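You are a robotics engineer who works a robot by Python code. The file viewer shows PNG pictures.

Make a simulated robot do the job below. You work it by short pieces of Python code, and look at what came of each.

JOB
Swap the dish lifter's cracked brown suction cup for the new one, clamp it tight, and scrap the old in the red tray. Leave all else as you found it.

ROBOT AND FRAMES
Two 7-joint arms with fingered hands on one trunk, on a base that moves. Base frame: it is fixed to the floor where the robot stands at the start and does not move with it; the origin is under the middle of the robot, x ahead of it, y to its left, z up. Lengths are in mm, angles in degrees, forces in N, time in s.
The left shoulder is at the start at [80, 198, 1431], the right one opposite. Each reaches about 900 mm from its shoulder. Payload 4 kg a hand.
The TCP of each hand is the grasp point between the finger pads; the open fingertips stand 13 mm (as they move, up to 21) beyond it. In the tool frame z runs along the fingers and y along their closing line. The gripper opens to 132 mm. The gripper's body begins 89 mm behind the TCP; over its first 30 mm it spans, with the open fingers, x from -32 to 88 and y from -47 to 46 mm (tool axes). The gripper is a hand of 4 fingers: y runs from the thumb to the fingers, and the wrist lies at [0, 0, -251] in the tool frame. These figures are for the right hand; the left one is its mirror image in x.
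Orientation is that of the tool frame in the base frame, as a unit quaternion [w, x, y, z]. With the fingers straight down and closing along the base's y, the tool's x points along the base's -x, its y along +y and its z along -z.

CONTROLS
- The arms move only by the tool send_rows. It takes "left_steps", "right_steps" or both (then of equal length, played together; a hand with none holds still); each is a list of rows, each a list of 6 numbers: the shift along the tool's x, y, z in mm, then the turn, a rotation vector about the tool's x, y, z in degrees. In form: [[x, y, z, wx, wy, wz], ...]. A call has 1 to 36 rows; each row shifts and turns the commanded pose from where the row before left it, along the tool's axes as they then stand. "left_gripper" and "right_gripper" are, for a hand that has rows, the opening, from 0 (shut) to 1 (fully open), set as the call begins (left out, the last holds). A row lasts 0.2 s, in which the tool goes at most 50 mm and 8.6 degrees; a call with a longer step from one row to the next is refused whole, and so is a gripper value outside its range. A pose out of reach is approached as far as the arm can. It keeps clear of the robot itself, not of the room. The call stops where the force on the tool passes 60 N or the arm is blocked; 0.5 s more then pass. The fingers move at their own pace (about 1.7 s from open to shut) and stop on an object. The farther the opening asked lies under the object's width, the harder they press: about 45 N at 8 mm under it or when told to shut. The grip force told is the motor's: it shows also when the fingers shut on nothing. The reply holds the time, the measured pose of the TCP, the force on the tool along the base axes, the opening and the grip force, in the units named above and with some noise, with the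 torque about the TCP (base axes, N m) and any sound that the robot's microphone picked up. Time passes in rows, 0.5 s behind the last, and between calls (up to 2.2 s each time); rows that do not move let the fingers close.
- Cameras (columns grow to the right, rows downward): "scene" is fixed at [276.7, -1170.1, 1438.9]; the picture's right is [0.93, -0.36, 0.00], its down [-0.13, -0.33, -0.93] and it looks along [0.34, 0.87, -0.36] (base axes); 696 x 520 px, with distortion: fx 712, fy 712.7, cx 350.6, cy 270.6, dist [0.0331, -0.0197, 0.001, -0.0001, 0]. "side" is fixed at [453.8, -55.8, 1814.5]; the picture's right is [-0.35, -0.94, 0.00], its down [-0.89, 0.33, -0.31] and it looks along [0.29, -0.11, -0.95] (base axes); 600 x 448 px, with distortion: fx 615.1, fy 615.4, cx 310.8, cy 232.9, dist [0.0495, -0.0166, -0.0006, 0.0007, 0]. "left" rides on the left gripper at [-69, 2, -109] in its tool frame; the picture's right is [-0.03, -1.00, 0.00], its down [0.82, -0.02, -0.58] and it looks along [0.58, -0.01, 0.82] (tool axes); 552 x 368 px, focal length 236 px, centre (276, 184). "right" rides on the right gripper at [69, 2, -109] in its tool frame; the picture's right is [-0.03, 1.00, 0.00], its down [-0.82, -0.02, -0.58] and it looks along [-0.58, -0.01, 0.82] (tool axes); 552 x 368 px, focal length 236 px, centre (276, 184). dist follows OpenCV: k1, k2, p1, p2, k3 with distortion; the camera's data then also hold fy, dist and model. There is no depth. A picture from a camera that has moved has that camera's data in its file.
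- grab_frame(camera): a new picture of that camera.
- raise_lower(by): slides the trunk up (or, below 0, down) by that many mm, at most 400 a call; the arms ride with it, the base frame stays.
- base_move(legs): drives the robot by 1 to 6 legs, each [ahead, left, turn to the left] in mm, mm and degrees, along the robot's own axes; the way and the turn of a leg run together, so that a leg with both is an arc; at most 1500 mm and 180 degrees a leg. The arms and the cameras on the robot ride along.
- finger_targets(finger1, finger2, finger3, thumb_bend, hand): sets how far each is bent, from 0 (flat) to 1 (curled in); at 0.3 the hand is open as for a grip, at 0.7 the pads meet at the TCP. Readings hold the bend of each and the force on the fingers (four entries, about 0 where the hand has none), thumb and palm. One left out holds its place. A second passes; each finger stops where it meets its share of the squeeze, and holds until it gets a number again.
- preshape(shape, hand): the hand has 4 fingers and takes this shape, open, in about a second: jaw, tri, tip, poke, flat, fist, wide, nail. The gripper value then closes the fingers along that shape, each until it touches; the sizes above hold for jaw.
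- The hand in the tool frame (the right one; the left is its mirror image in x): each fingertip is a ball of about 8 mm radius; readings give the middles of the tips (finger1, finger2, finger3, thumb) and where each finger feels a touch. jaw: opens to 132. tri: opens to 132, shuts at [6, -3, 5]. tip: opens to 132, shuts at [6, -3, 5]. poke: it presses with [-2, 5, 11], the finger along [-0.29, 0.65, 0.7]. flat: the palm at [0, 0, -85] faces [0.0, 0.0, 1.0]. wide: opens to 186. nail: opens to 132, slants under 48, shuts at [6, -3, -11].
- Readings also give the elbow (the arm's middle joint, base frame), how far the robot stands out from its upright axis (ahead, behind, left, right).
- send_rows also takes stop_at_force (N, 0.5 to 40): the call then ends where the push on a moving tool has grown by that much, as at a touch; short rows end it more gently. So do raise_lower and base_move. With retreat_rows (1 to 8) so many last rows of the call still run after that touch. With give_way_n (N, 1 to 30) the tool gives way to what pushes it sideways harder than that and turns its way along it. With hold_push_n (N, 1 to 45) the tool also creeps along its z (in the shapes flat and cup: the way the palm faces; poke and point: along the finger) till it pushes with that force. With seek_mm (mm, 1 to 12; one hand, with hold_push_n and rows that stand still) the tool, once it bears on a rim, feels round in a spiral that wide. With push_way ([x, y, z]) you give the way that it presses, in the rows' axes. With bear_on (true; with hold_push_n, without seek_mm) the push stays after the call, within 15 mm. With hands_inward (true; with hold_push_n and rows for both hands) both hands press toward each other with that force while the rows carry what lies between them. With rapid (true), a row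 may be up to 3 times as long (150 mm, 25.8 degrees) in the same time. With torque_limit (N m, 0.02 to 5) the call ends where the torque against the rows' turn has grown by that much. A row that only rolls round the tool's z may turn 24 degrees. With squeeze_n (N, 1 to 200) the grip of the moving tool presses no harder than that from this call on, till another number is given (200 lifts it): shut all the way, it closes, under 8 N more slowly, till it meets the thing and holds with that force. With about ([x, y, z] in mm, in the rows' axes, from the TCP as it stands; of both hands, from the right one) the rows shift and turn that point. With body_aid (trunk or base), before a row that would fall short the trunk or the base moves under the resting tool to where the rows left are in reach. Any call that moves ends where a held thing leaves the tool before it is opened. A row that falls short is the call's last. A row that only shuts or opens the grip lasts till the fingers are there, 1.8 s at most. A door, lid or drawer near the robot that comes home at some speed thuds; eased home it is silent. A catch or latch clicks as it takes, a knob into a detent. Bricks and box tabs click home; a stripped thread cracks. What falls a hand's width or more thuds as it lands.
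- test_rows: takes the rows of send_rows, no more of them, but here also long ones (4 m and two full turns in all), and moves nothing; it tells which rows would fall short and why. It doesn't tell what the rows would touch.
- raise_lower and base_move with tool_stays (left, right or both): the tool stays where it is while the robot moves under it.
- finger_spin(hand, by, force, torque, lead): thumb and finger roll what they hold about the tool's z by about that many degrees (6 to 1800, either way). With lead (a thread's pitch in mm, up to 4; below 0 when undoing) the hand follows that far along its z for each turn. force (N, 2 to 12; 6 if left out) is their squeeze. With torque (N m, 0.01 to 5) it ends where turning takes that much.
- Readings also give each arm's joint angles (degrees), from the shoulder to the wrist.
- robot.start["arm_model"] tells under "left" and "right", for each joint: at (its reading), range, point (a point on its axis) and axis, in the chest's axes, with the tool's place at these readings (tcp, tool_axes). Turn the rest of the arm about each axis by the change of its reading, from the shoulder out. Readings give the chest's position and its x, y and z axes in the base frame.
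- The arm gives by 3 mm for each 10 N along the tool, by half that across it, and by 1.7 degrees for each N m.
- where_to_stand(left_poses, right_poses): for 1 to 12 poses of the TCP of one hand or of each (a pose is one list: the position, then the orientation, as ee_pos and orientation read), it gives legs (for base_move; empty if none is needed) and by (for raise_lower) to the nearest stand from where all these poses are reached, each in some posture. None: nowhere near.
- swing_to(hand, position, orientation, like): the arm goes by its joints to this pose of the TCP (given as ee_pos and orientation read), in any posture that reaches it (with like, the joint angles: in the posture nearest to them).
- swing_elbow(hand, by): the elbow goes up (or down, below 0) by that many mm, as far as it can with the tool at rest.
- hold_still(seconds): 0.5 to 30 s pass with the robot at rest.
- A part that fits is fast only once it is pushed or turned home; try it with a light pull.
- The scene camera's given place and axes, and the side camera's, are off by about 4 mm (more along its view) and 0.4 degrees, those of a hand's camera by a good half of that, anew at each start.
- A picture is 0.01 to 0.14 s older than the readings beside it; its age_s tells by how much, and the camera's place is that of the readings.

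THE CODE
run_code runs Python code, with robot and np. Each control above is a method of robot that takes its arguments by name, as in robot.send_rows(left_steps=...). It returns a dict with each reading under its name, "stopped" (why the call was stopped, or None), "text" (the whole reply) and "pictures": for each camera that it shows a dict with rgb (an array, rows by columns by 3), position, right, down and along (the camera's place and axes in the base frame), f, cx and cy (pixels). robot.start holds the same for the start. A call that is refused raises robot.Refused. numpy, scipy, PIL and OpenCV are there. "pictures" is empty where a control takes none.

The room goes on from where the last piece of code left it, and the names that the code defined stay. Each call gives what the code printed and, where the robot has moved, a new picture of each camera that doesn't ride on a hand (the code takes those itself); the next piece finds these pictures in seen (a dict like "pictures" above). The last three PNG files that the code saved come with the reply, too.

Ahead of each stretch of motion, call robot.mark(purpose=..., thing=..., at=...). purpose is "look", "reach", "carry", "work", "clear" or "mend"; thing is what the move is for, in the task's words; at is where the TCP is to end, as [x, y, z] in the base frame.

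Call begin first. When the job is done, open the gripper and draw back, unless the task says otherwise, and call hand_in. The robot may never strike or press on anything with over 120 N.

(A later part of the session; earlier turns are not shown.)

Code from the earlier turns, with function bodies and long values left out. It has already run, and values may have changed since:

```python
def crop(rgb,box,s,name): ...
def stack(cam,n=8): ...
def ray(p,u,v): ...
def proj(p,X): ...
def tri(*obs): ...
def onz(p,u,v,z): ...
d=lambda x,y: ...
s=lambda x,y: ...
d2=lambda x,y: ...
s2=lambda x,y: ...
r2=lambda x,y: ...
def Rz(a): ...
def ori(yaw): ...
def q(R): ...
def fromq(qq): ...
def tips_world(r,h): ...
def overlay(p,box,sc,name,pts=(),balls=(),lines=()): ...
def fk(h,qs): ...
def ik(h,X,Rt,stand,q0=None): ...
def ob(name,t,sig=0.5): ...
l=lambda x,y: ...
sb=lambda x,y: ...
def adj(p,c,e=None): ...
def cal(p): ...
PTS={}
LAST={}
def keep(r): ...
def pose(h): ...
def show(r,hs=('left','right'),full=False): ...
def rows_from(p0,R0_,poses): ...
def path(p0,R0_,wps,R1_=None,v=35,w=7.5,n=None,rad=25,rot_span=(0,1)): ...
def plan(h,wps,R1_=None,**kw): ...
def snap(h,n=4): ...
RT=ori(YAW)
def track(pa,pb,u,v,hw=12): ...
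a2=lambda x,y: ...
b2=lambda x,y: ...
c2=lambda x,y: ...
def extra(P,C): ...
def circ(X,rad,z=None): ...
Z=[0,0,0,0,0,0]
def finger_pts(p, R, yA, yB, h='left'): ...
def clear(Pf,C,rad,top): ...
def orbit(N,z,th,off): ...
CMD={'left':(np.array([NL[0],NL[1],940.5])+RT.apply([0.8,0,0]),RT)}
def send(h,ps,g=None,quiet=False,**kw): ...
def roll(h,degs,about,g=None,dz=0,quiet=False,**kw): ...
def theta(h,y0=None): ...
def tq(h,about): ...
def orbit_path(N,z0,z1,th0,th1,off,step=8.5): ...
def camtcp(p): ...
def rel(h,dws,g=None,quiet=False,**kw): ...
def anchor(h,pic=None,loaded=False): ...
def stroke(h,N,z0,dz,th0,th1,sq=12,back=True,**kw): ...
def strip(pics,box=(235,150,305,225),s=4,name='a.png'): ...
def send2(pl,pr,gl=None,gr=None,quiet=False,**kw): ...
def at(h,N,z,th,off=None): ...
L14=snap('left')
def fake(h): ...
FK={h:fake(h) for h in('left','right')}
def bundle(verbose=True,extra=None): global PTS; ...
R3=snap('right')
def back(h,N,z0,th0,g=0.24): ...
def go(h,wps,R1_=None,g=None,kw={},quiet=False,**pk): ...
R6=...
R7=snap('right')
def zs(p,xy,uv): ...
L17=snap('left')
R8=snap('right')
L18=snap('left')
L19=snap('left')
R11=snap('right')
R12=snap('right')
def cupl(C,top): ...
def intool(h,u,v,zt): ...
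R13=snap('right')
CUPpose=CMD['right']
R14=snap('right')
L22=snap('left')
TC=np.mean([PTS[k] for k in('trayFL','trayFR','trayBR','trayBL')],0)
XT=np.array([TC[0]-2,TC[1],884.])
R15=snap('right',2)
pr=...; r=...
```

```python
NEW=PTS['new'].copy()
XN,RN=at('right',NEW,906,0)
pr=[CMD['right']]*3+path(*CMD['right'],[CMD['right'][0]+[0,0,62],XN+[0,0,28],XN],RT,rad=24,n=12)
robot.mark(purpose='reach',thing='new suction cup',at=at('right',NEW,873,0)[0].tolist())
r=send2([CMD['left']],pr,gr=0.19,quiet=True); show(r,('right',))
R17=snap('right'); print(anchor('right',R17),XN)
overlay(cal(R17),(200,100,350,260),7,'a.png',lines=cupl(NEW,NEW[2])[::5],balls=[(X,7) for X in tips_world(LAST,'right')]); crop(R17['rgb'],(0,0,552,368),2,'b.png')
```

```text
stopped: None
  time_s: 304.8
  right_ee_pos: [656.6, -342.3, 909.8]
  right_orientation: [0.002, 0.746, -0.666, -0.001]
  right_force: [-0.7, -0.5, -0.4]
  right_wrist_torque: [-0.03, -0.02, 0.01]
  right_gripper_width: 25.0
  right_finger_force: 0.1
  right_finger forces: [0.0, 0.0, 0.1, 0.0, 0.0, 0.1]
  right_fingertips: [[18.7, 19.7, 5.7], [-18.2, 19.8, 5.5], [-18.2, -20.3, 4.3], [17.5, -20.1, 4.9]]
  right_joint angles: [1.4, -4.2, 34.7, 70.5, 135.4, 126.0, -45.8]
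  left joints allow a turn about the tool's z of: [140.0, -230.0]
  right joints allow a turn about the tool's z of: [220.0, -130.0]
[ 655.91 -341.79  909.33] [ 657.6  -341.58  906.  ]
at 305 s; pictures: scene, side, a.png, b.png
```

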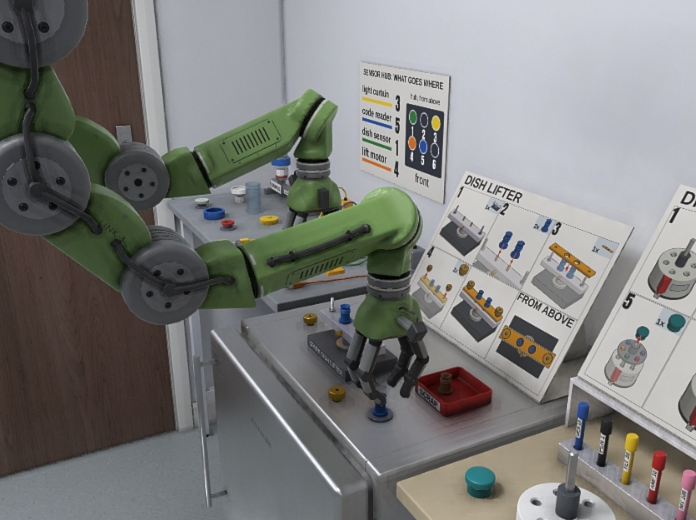

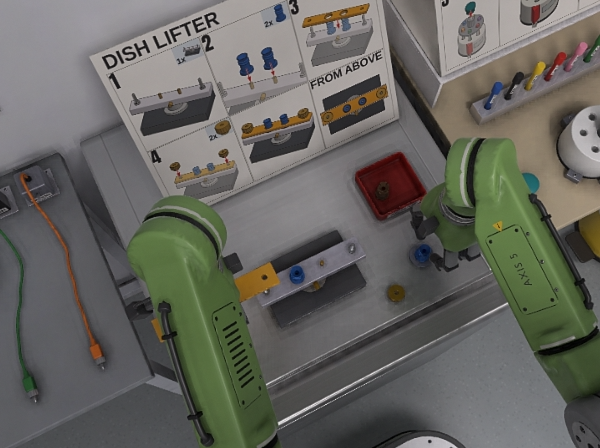

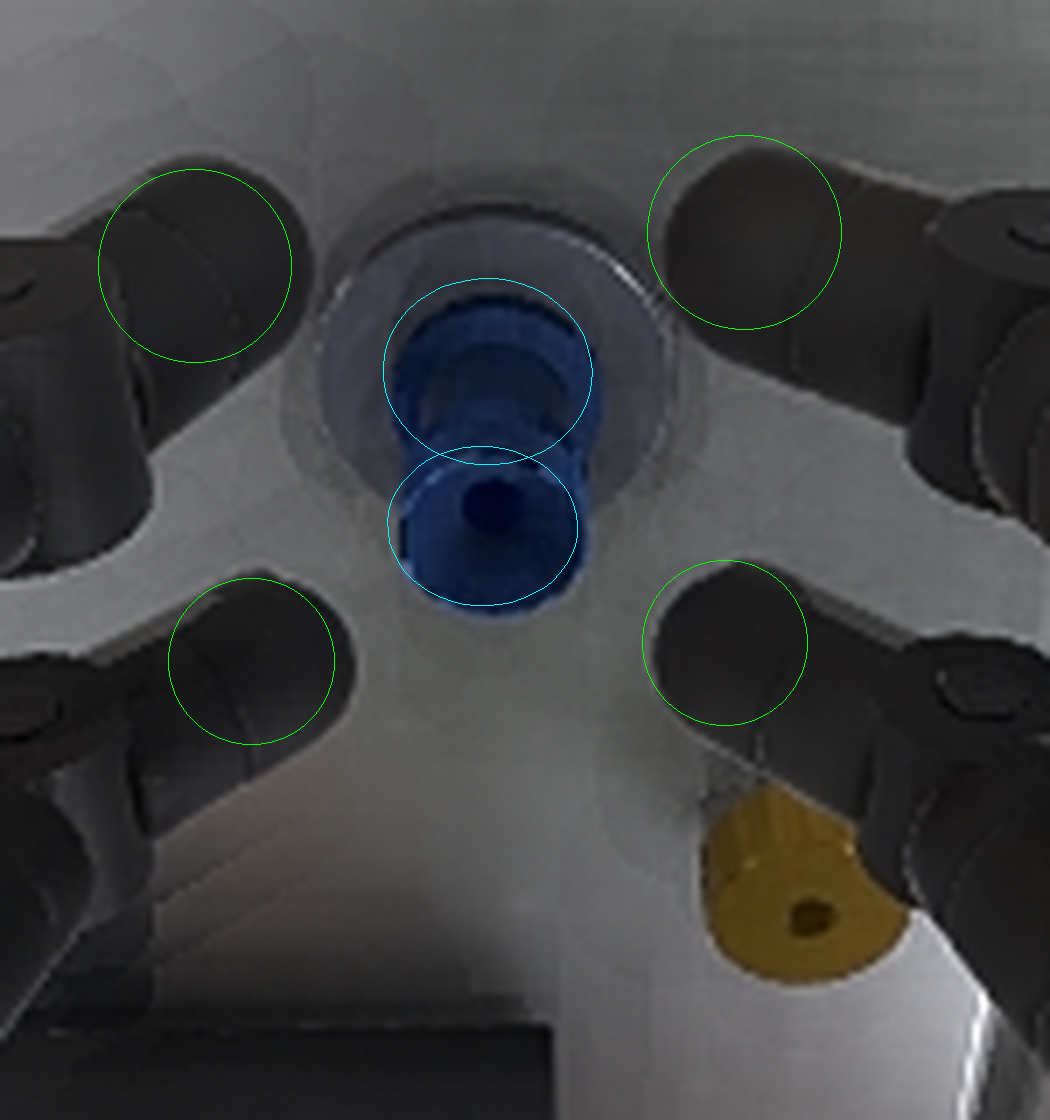

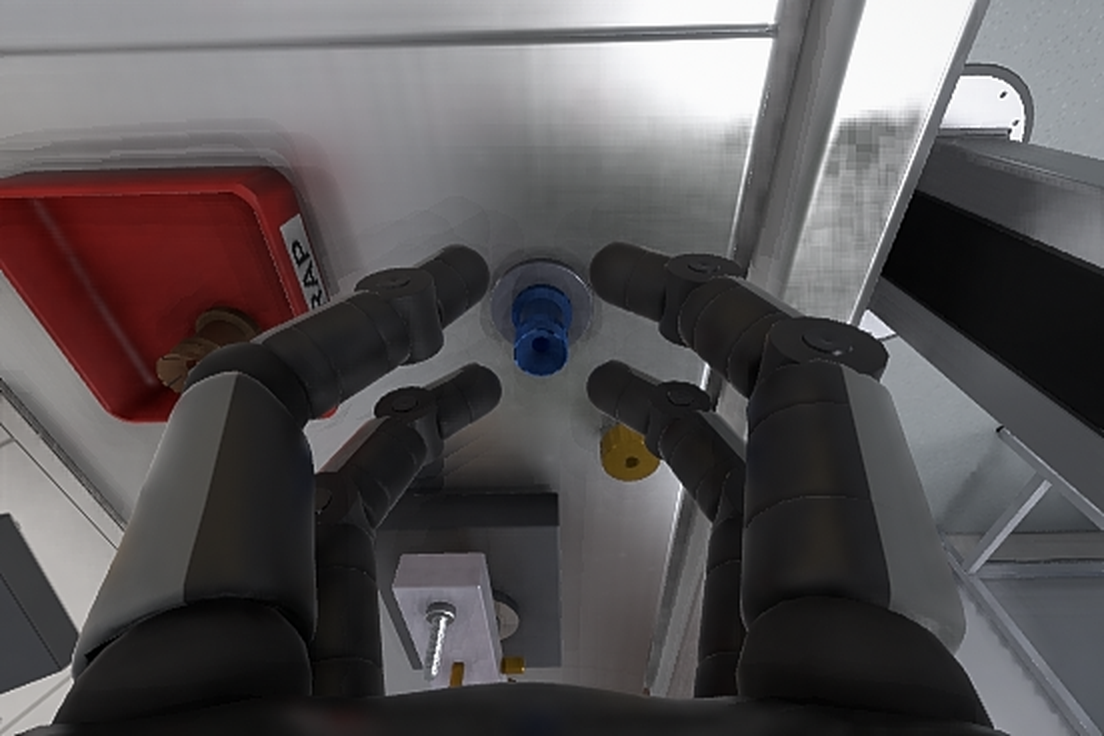

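```python
ob('new',(R17,200+492/7,100+535/7),.35);ob('new',(R7,120+316/8,0+622/8),.5);ob('new',(R8,574/2,205/2),.6);ob('new',(R6,336/2,150/2),.8);ob('new',(R15,984/2,366/2),.8)
ob('brown',(R11,190+506/6,60+716/6),.35);ob('blue',(R11,190+515/6,60+995/6),.35);ob('brown',(R12,200+496/7,100+820/7),.35);ob('brown',(R13,200+500/7,100+800/7),.35)
ob('studR',(R11,190+488/6,60+232/6),.3);ob('studR',(R12,200+461/7,100+165/7),.3);ob('studR',(R13,200+471/7,100+135/7),.3);ob('studR',(R14,200+417/6,60+222/6),.3)
ob('nutR',(R3,170+616/6,100+602/6),.3)
ob('blue',(L18,170+496/5,100+270/5),.35);ob('brown',(L18,170+498/5,100+605/5),.35);ob('blue',(L17,170+416/4,487/4),.4);ob('brown',(L17,170+411/4,724/4),.4)
ob('studL',(L17,170+428/4,55/4),.4);ob('studL',(L19,170+414/4,70/4),.4);ob('studR',(L17,170+405/4,910/4),.5);ob('studR',(L19,170+397/4,1083/4),.5);ob('studL',(L14,58/2,516/2),.7)
def extra2(P,C): return np.r_[extra(P,C),(P['studR']-P['nutR'])[:2]/.25,(P['studL']-P['nutL'])[:2]/.25,(P['studL'][2]-P['studR'][2])/.2]
bundle(extra=extra2)
print(intool('right',200+492/7,100+535/7,CMD['right'][0][2]-PTS['new'][2]))
```

```text
scene [ 1.46 -0.91  4.14 -0.    0.   -0.07]
side [ 0.08 -0.71  2.07  0.23  0.08  0.17]
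left [ 2.89 -0.21 -5.02 -0.12  0.04  0.08]
right [ 2.06 -0.48  2.12 -0.05  0.14  0.02]
barBL [685.5 -50.8 922.5] [0.5 0.5 0.8]
barBR [ 705.1 -225.5  922.8] [1.1 1.2 1.6]
barFL [655.  -54.5 922.4] [0.5 0.6 0.8]
barFR [ 674.9 -228.   922.4] [0.7 0.6 0.8]
blue [ 677.8 -118.1  942.5] [0.3 0.3 0.6]
brown [ 682.6 -160.1  942.3] [0.3 0.3 0.5]
disc [ 655.1 -323.1  854.1] [0.8 0.9 1.2]
new [ 655.4 -323.2  885.1] [0.4 0.5 0.7]
nutL [672.2 -67.5 941.3] [0.3 0.3 0.6]
nutR [ 688.2 -210.6  941.3] [0.3 0.4 0.6]
studL [672.2 -67.4 938.5] [0.3 0.3 0.8]
studR [ 688.3 -210.2  938.4] [0.3 0.4 0.7]
big [] rms 0.4144145296021761
[-18.58  -1.63  24.24]
at 305 s; pictures: none, as the robot has not moved
```

```python
NEW=PTS['new'].copy(); BR=PTS['brown'].copy(); BL=PTS['blue'].copy()
XN,RN=at('right',NEW,872.8,0,(-18.4,0))
pr=path(*CMD['right'],[XN+[0,0,22],XN],RN,rad=8,n=6)
r=send2([CMD['left']],pr,quiet=True); show(r,('right',))
R18=snap('right'); print(anchor('right',R18),XN)
def tcircs(x,y,ztop): 
    C=[x,y,0]; return [circ(C,9,ztop),circ(C,11.5,ztop+27),circ(C,7.75,ztop+27)]
overlay(cal(FK['right'])|{'rgb':R18['rgb']},(230,155,315,240),12,'a.png',lines=tcircs(-18.4,0,-12.3),pts=[np.array([-18,0,5.])])
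```

```text
stopped: None
  time_s: 307.1
  right_ee_pos: [657.5, -341.1, 872.5]
  right_orientation: [-0.003, 0.745, -0.667, 0.001]
  right_force: [0.0, 0.0, -0.3]
  right_wrist_torque: [-0.03, -0.01, -0.04]
  right_gripper_width: 25.0
  right_finger_force: 0.1
  right_finger forces: [0.1, 0.0, 0.0, 0.0, 0.1, 0.0]
  right_fingertips: [[18.7, 19.7, 5.7], [-18.2, 19.8, 5.5], [-18.2, -20.3, 4.3], [17.5, -20.1, 4.9]]
  right_joint angles: [1.5, -1.9, 28.8, 68.5, 141.1, 116.6, -40.5]
  left joints allow a turn about the tool's z of: [140.0, -230.0]
  right joints allow a turn about the tool's z of: [210.0, -130.0]
[ 657.91 -341.11  871.83] [ 657.41 -341.45  872.8 ]
at 307 s; pictures: scene, side, a.png
```

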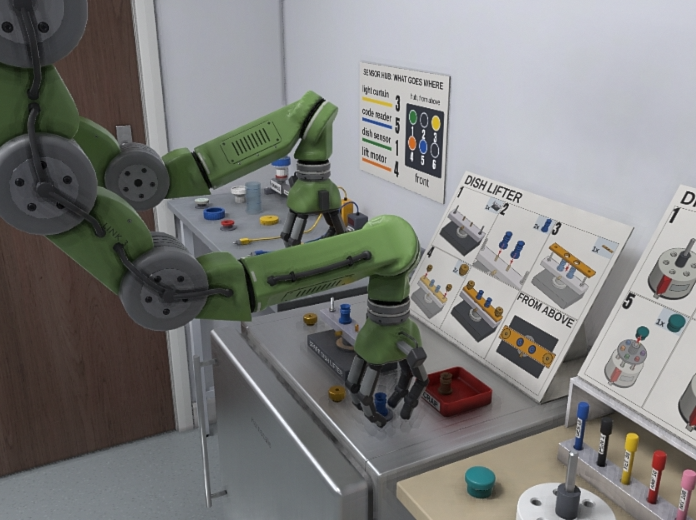

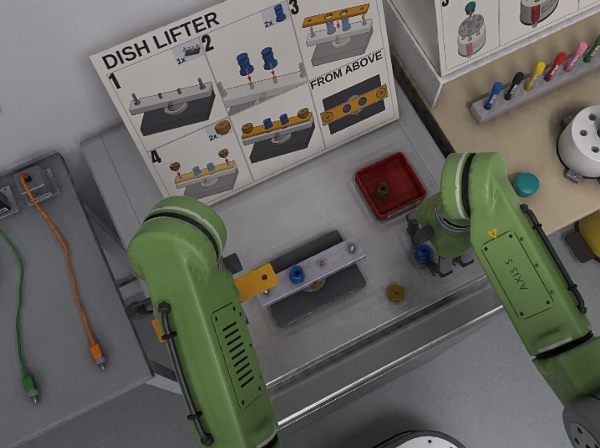

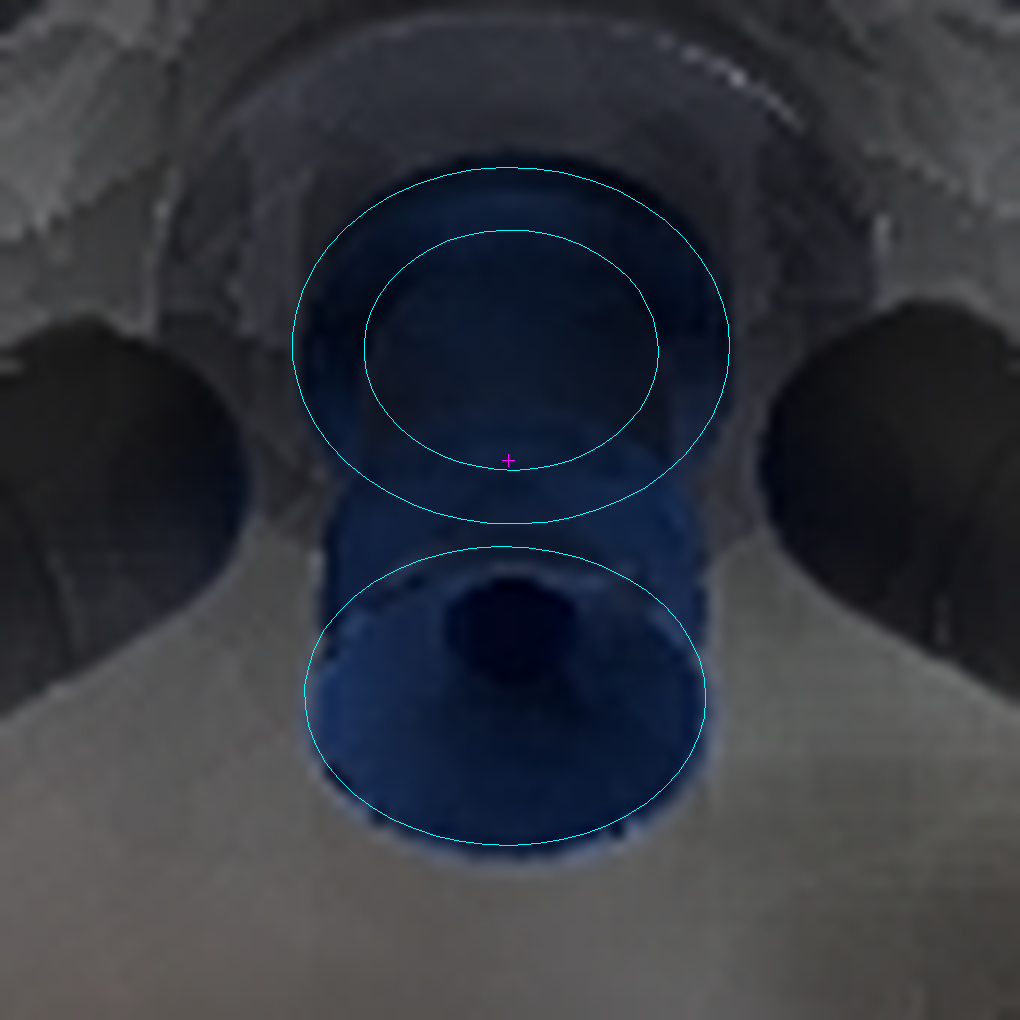

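```python
robot.mark(purpose='work',thing='new suction cup',at=CMD['right'][0].tolist())
p=CMD['right'][0]+[0,0,0.8]
r=send2([CMD['left']],[(p,CMD['right'][1])]*5,gr=0,quiet=True,squeeze_n=12); show(r,('right',))
R19=snap('right'); print(anchor('right',R19),LAST['left_finger forces'])
def bright(p,g=1.8): return dict(p,rgb=(255*(p['rgb']/255.)**(1/g)).astype(np.uint8))
overlay(cal(FK['right'])|{'rgb':bright(R19)['rgb']},(230,155,315,240),12,'a.png',lines=tcircs(-18.4,0,-12.3),pts=[np.array([-18,0,5.])])
```

```text
stopped: None
  time_s: 309.2
  right_ee_pos: [657.9, -342.6, 873.1]
  right_orientation: [-0.003, 0.746, -0.666, 0.001]
  right_force: [-0.5, -0.6, -1.1]
  right_mean force: [-0.79, -0.26, -0.6]
  right_wrist_torque: [0.01, -0.01, 0.04]
  right_gripper_width: 2.3
  right_finger_force: 11.4
  right_finger forces: [0.1, 10.9, 10.3, 0.0, 0.0, 0.0]
  right_fingertips: [[17.9, 7.6, 4.8], [-18.0, 13.4, 5.3], [-17.9, -13.9, 4.0], [18.1, -3.6, 3.8]]
  right_touch: [-, [-20.3, 8.0, 5.7], [-19.1, -9.1, 3.2], -]
  right_joint angles: [1.5, -2.0, 28.9, 68.6, 141.0, 116.8, -40.6]
  left joints allow a turn about the tool's z of: [140.0, -230.0]
  right joints allow a turn about the tool's z of: [210.0, -130.0]
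[ 658.12 -341.85  872.7 ] [11.8, 11.4, 11.2, 0.1, 11.8, 0.0]
at 309 s; pictures: scene, side, a.png
```

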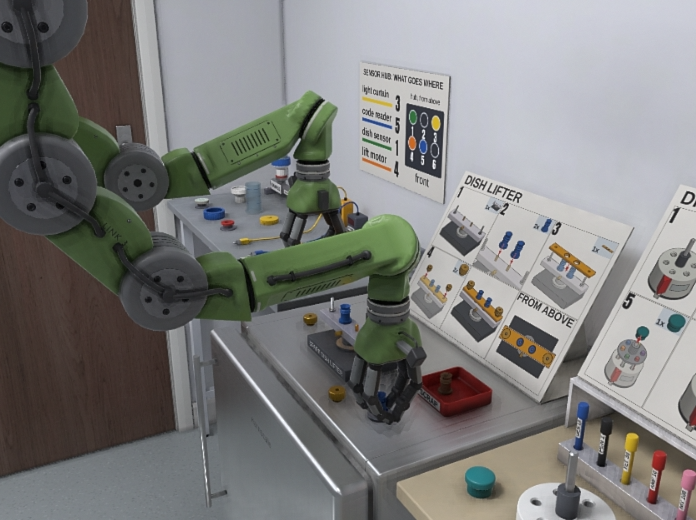

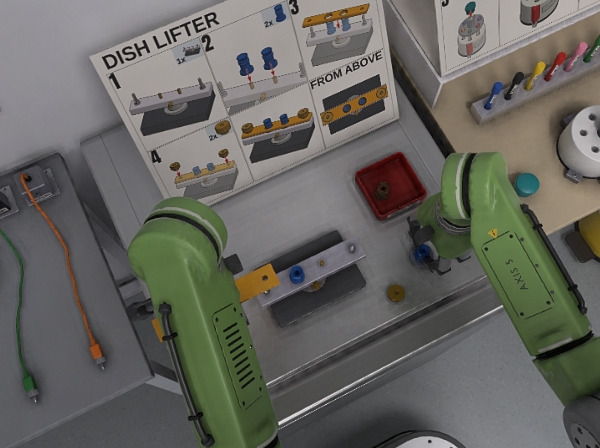

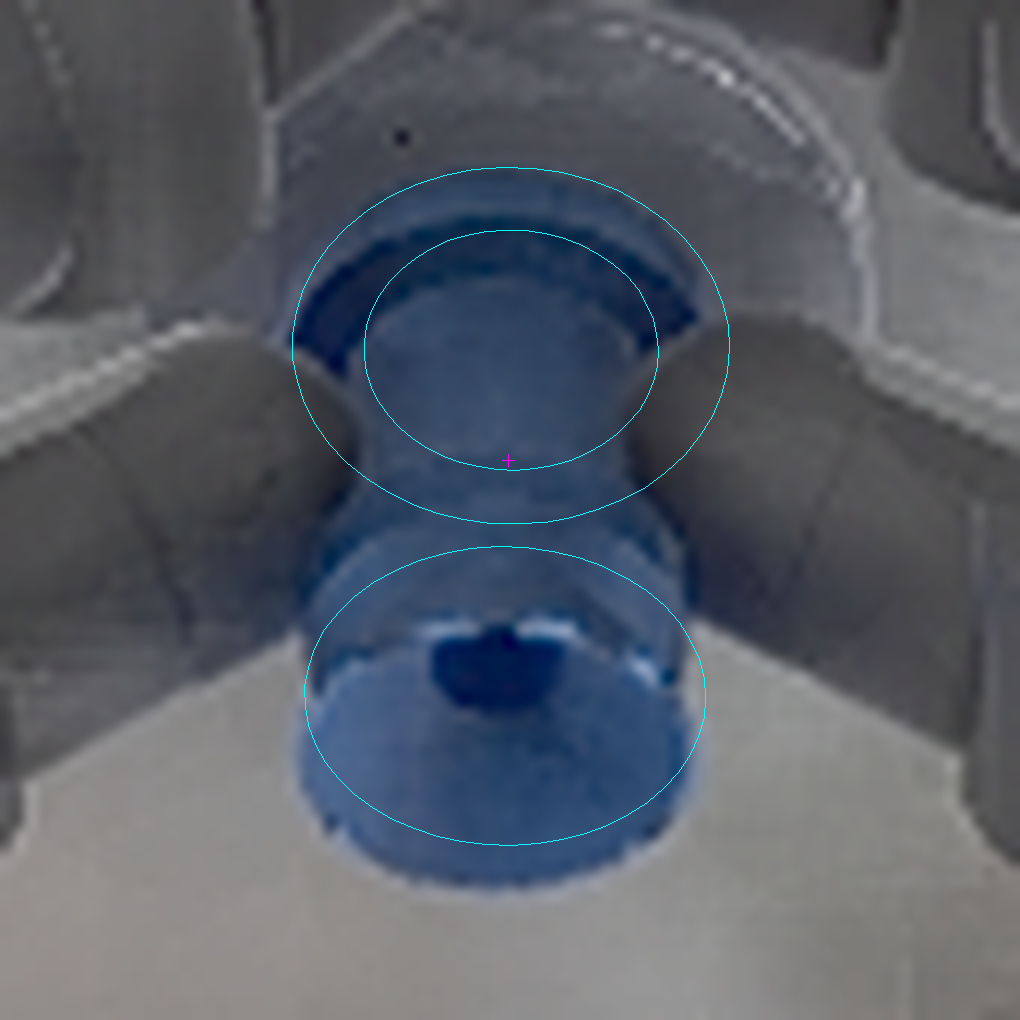

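```python
robot.mark(purpose='mend',thing='new suction cup',at=(CMD['right'][0]+CMD['right'][1].apply([-2.4,0,0])).tolist())
p,R=CMD['right']
r=send('right',[(p,R),(p,R),(p+R.apply([-1.2,0,0]),R),(p+R.apply([-2.4,0,0]),R)],g=0.145)
R20=snap('right'); print(anchor('right',R20))
overlay(cal(FK['right'])|{'rgb':bright(R20)['rgb']},(230,155,315,240),12,'a.png',lines=tcircs(-18.0,0,CMD['right'][0][2]-885.1),pts=[np.array([-18,0,5.])])
overlay(cal(FK['right'])|{'rgb':bright(R18)['rgb']},(230,155,315,240),12,'b.png',lines=tcircs(-18.0,0,-13),pts=[np.array([-18,0,5.])])
```

```text
stopped: None
  time_s: 310.9
  right_ee_pos: [656.9, -338.6, 873.7]
  right_orientation: [-0.003, 0.746, -0.666, 0.001]
  right_force: [-0.2, 0.2, -0.4]
  right_wrist_torque: [0.01, 0.04, 0.0]
  right_gripper_width: 19.0
  right_finger_force: 0.0
  right_finger forces: [0.0, 0.1, 0.1, 0.1, 0.0, 0.1]
  right_fingertips: [[18.3, 18.1, 5.1], [-17.9, 17.3, 5.5], [-17.5, -17.3, 4.8], [17.7, -16.4, 4.6]]
  right_joint angles: [1.2, -2.2, 29.0, 68.8, 140.9, 117.0, -40.4]
  right joints allow a turn about the tool's z of: [210.0, -130.0]
[ 656.85 -338.41  873.86]
at 311 s; pictures: scene, side, a.png, b.png
```

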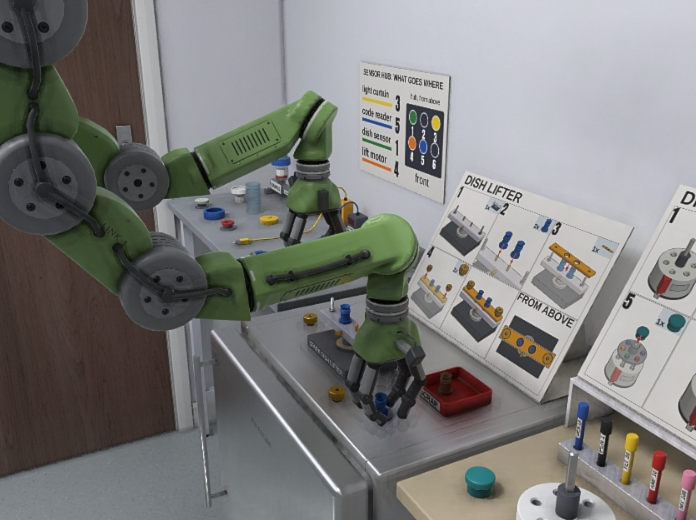

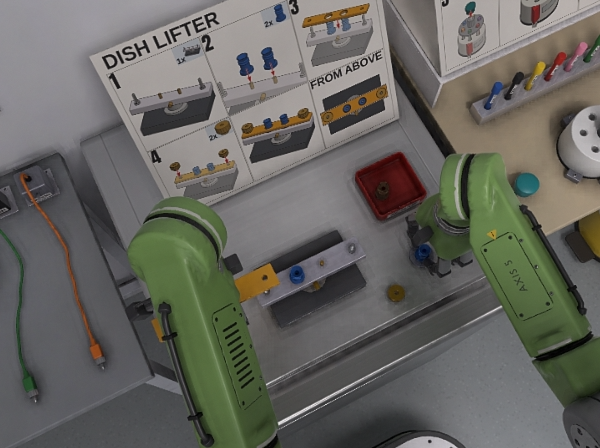

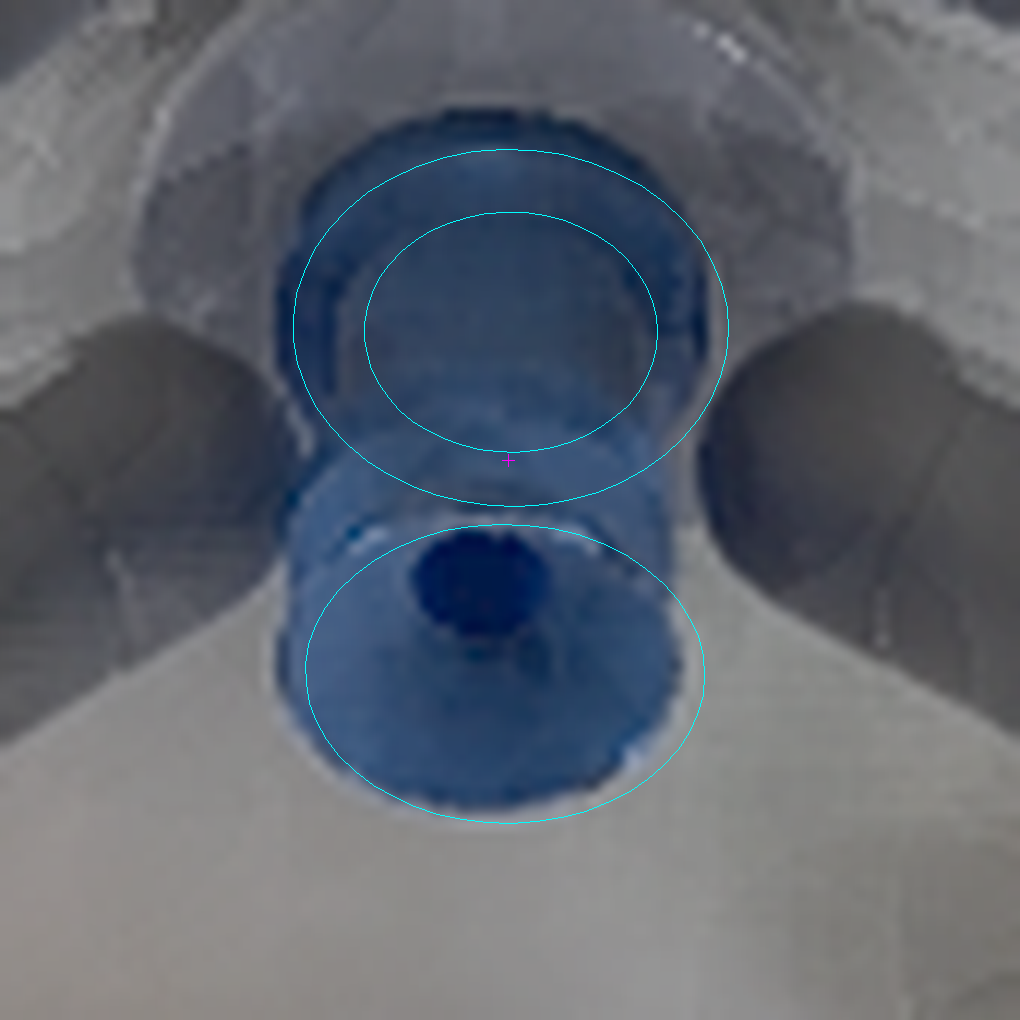

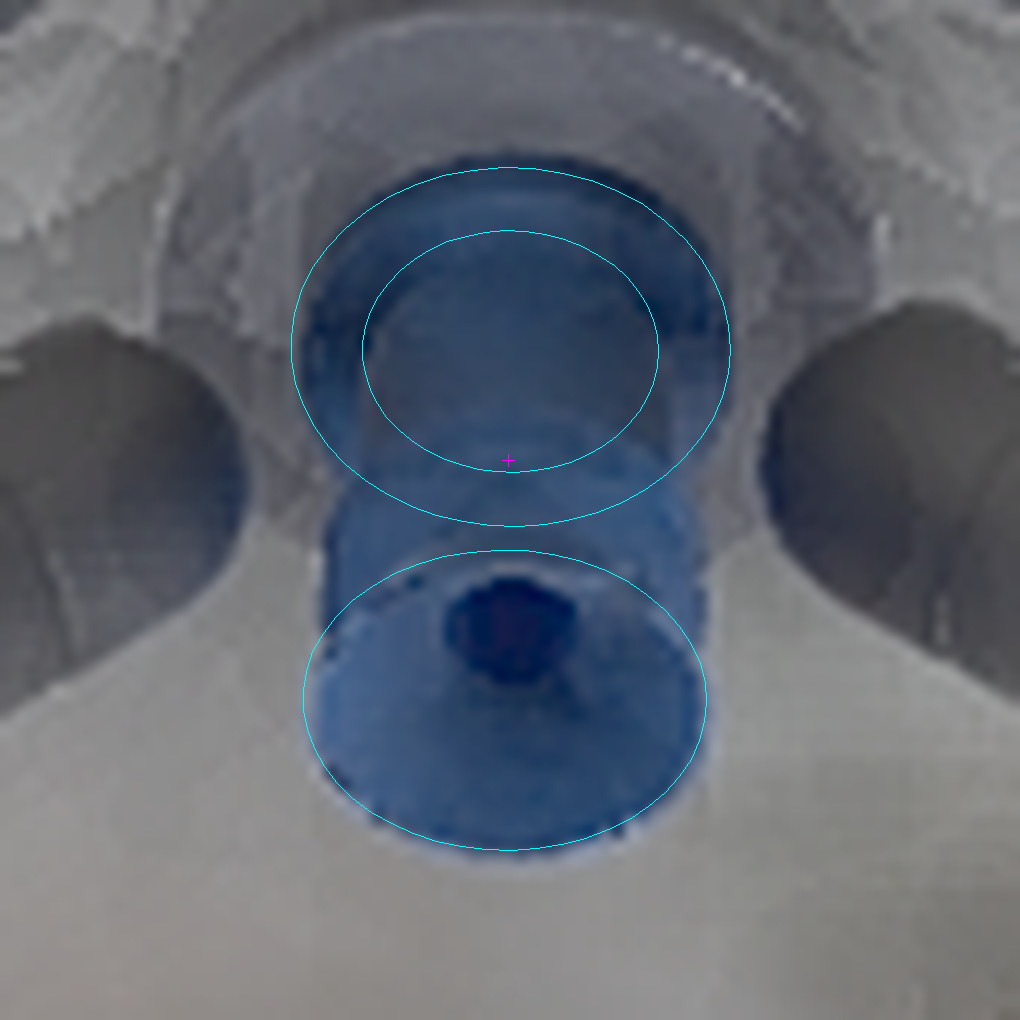

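```python
p,R=CMD['right']
r=send('right',[(p+R.apply([0.3,-1.2,0.4]),R)]*2,quiet=True)
R21=snap('right'); print(anchor('right',R21))
overlay(cal(FK['right'])|{'rgb':bright(R21)['rgb']},(230,155,315,240),12,'a.png',lines=tcircs(-18.0,0,-11.8),pts=[np.array([-18,0,5.])])
```

```text
[ 659.88 -339.6   873.62]
at 312 s; pictures: scene, side, a.png
```

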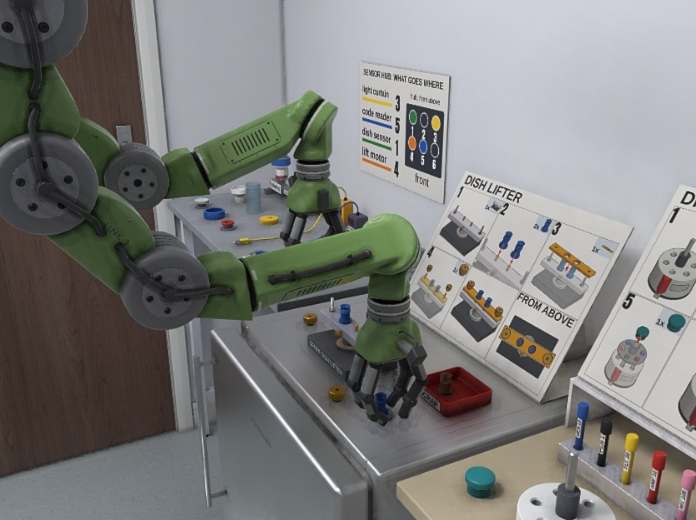

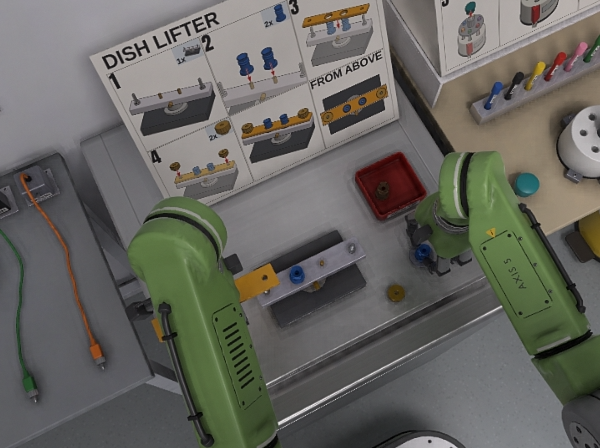

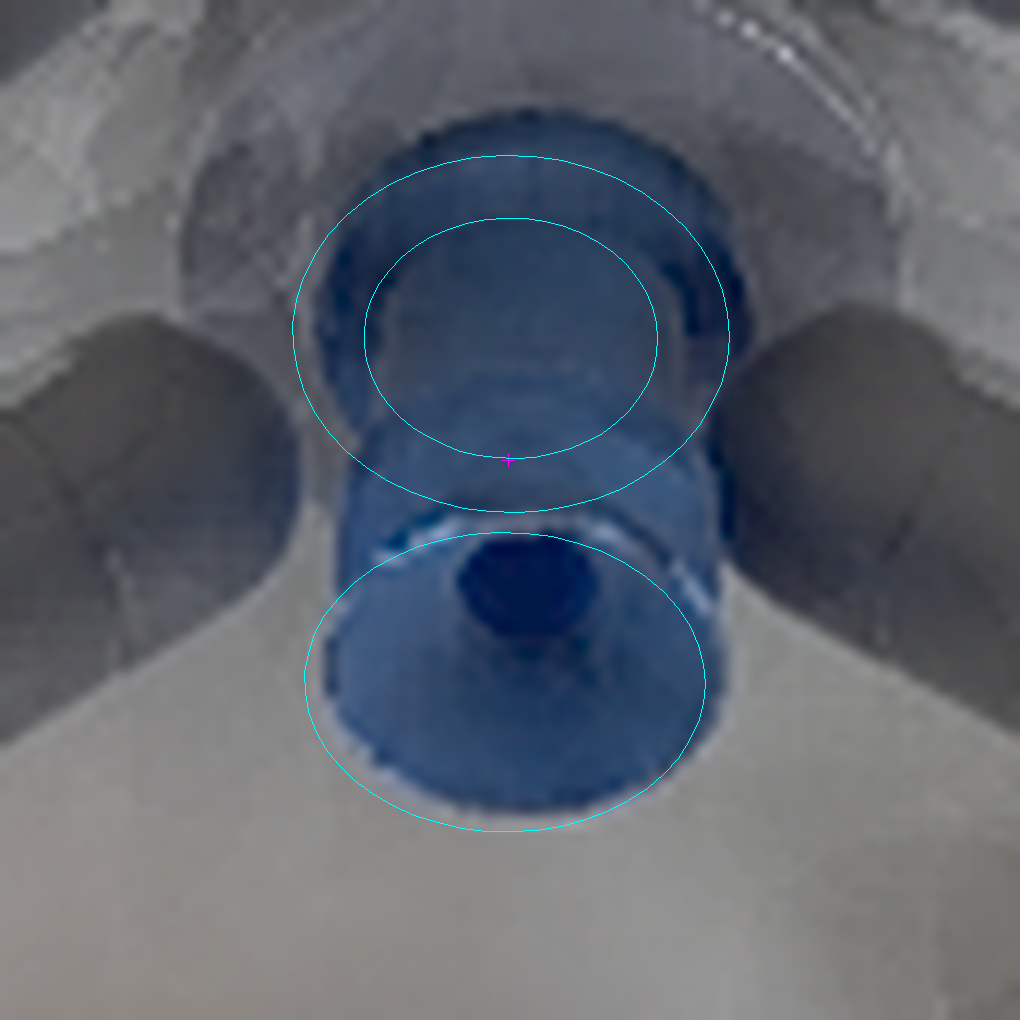

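```python
robot.mark(purpose='work',thing='new suction cup',at=CMD['right'][0].tolist())
r=robot.send_rows(right_steps=[Z]*4,right_gripper=0,squeeze_n=7.5); show(r,('right',))
R22=snap('right'); print(anchor('right',R22))
overlay(cal(FK['right'])|{'rgb':bright(R22)['rgb']},(230,155,315,240),12,'a.png',lines=tcircs(-18.0,0,-11.8),pts=[np.array([-18,0,5.])])
```

```text
stopped: None
  time_s: 313.5
  right_ee_pos: [659.6, -339.5, 873.3]
  right_orientation: [-0.003, 0.745, -0.667, 0.001]
  right_force: [0.2, 0.3, 0.2]
  right_mean force: [-0.35, 0.04, 0.03]
  right_wrist_torque: [0.02, -0.01, -0.03]
  right_gripper_width: 4.7
  right_finger_force: 7.6
  right_finger forces: [0.0, 5.4, 5.3, 0.0, 0.0, 0.0]
  right_fingertips: [[18.1, 5.9, 3.3], [-17.8, 15.2, 3.8], [-17.8, -12.3, 3.8], [18.3, -4.5, 4.0]]
  right_touch: [-, [-16.5, 9.7, 3.4], [-16.0, -6.8, 5.0], -]
  right_joint angles: [1.3, -1.6, 28.8, 68.3, 141.1, 116.7, -40.3]
  right joints allow a turn about the tool's z of: [210.0, -130.0]
[ 659.78 -339.45  873.52]
at 314 s; pictures: scene, side, a.png
```

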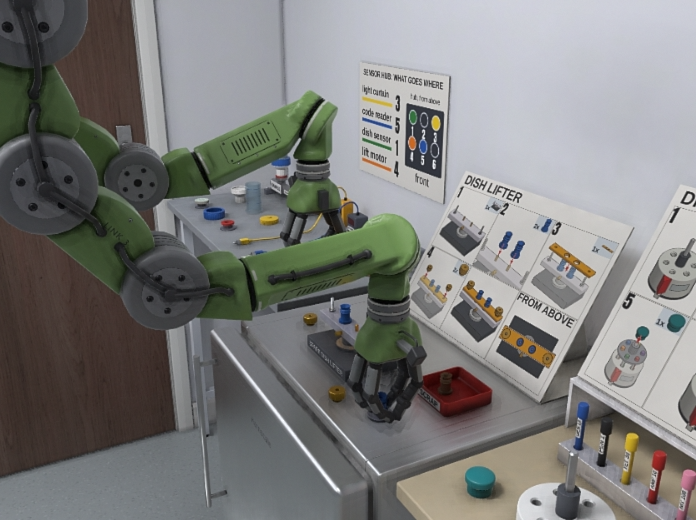

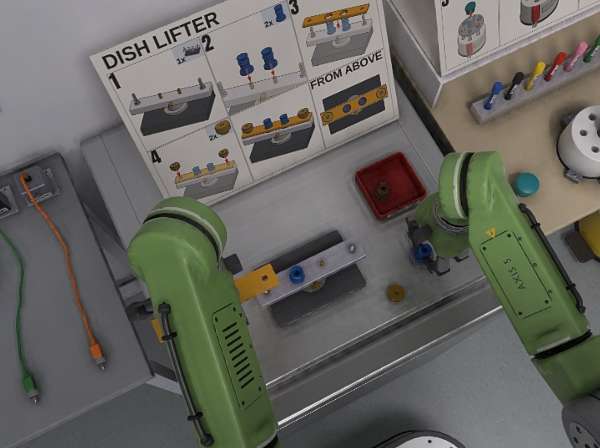

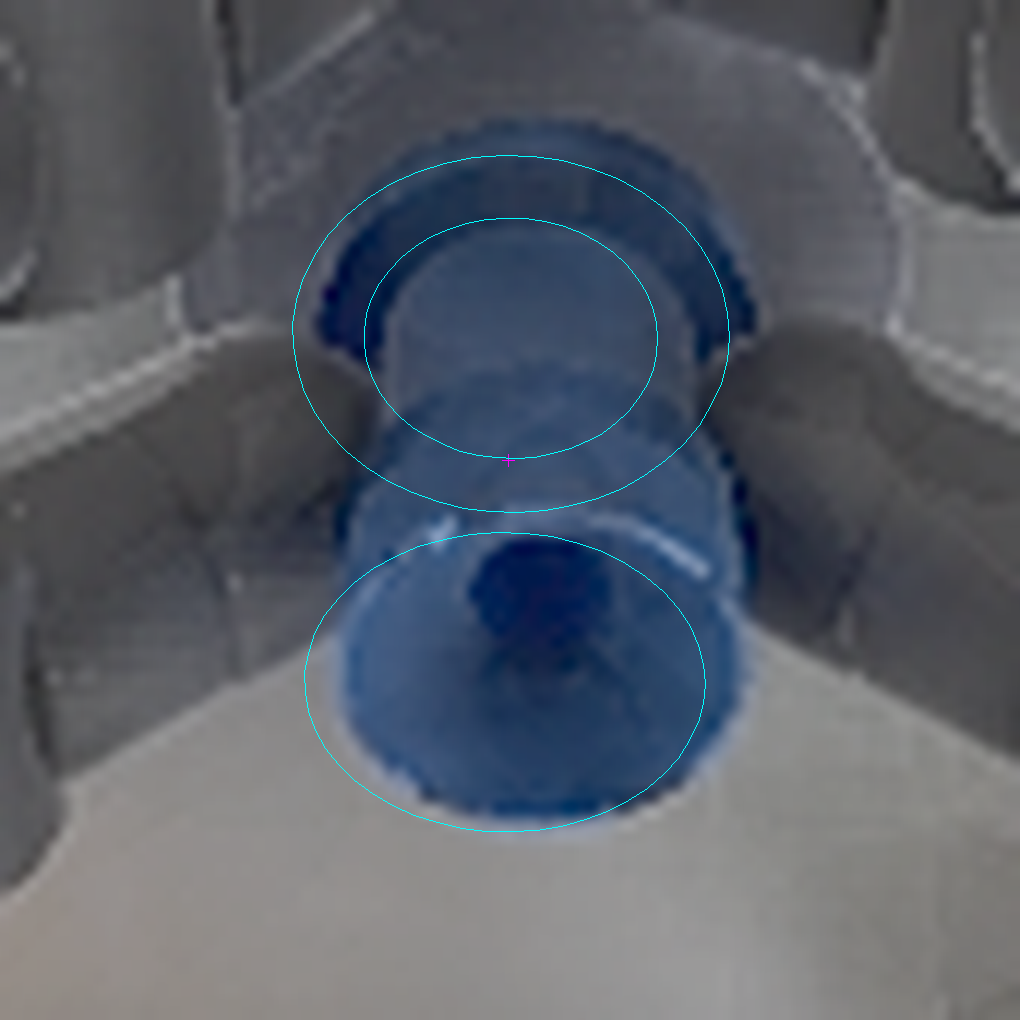

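```python
print(LAST['left_finger forces'],LAST['left_ee_pos']); anchor('left')
CUPOFF=np.array([-16.8,1.6])
XH,RH=at('right',BR,952,0,CUPOFF)
robot.mark(purpose='carry',thing='new suction cup',at=[XH[0],XH[1],930])
p0=CMD['right'][0]
pr=[(p0+[0,0,3],CMD['right'][1]),(p0+[0,0,10],CMD['right'][1])]
pr+=path(pr[-1][0],pr[-1][1],[p0+[4,10,102],XH+[0,0,24],XH],RH,rad=45,n=12)
print([x[0].round() for x in pr])
r=send2([CMD['left']],pr,quiet=True); show(r,('right',)); print(LAST['left_finger forces'])
R23=snap('right'); print(anchor('right',R23),XH); L23=snap('left')
overlay(cal(FK['right'])|{'rgb':bright(R23)['rgb']},(230,140,315,240),11,'a.png',lines=tcircs(-16.8,1.6,-12.5),pts=[np.array([-18,0,5.])])
crop(bright(L23,1.4)['rgb'],(220,220,330,330),8,'b.png')
S3=stack('scene'); S3['cam']='scene'; crop(S3['rgb'],(320,280,400,360),11,'c.png')
```

```text
[10.5, 11.2, 11.5, 0.0, 10.3, 0.0] [663.6, 2.5, 993.5]
[array([ 660., -339.,  877.]), array([ 660., -339.,  884.]), array([ 660., -339.,  889.]), array([ 661., -337.,  905.]), array([ 662., -334.,  931.]), array([ 664., -327.,  955.]), array([ 667., -307.,  972.]), array([ 671., -282.,  976.]), array([ 674., -256.,  976.]), array([ 678., -230.,  976.]), array([ 682., -205.,  976.]), array([ 686., -180.,  973.]), array([ 686., -177.,  957.]), array([ 686., -177.,  952.])]
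stopped: None
  time_s: 316.7
  right_ee_pos: [686.2, -176.5, 948.8]
  right_orientation: [0.002, 0.745, -0.667, 0.001]
  right_force: [1.0, 0.1, 0.1]
  right_wrist_torque: [-0.02, 0.01, -0.02]
  right_gripper_width: 4.6
  right_finger_force: 7.1
  right_finger forces: [0.1, 5.1, 5.3, 0.0, 0.0, 0.0]
  right_fingertips: [[18.1, 5.9, 3.3], [-17.8, 15.2, 3.8], [-17.8, -12.3, 3.8], [18.3, -4.5, 4.0]]
  right_touch: [-, [-16.2, 9.5, 3.7], [-16.5, -8.0, 5.7], -]
  right_joint angles: [-18.4, 12.7, 29.4, 60.8, 133.1, 129.3, -28.2]
  left joints allow a turn about the tool's z of: [140.0, -230.0]
  right joints allow a turn about the tool's z of: [200.0, -150.0]
[10.5, 11.2, 11.5, 0.1, 10.3, 0.0]
[ 685.61 -176.21  949.46] [ 686.07 -176.59  952.  ]
at 317 s; pictures: scene, side, a.png, b.png, c.png
```

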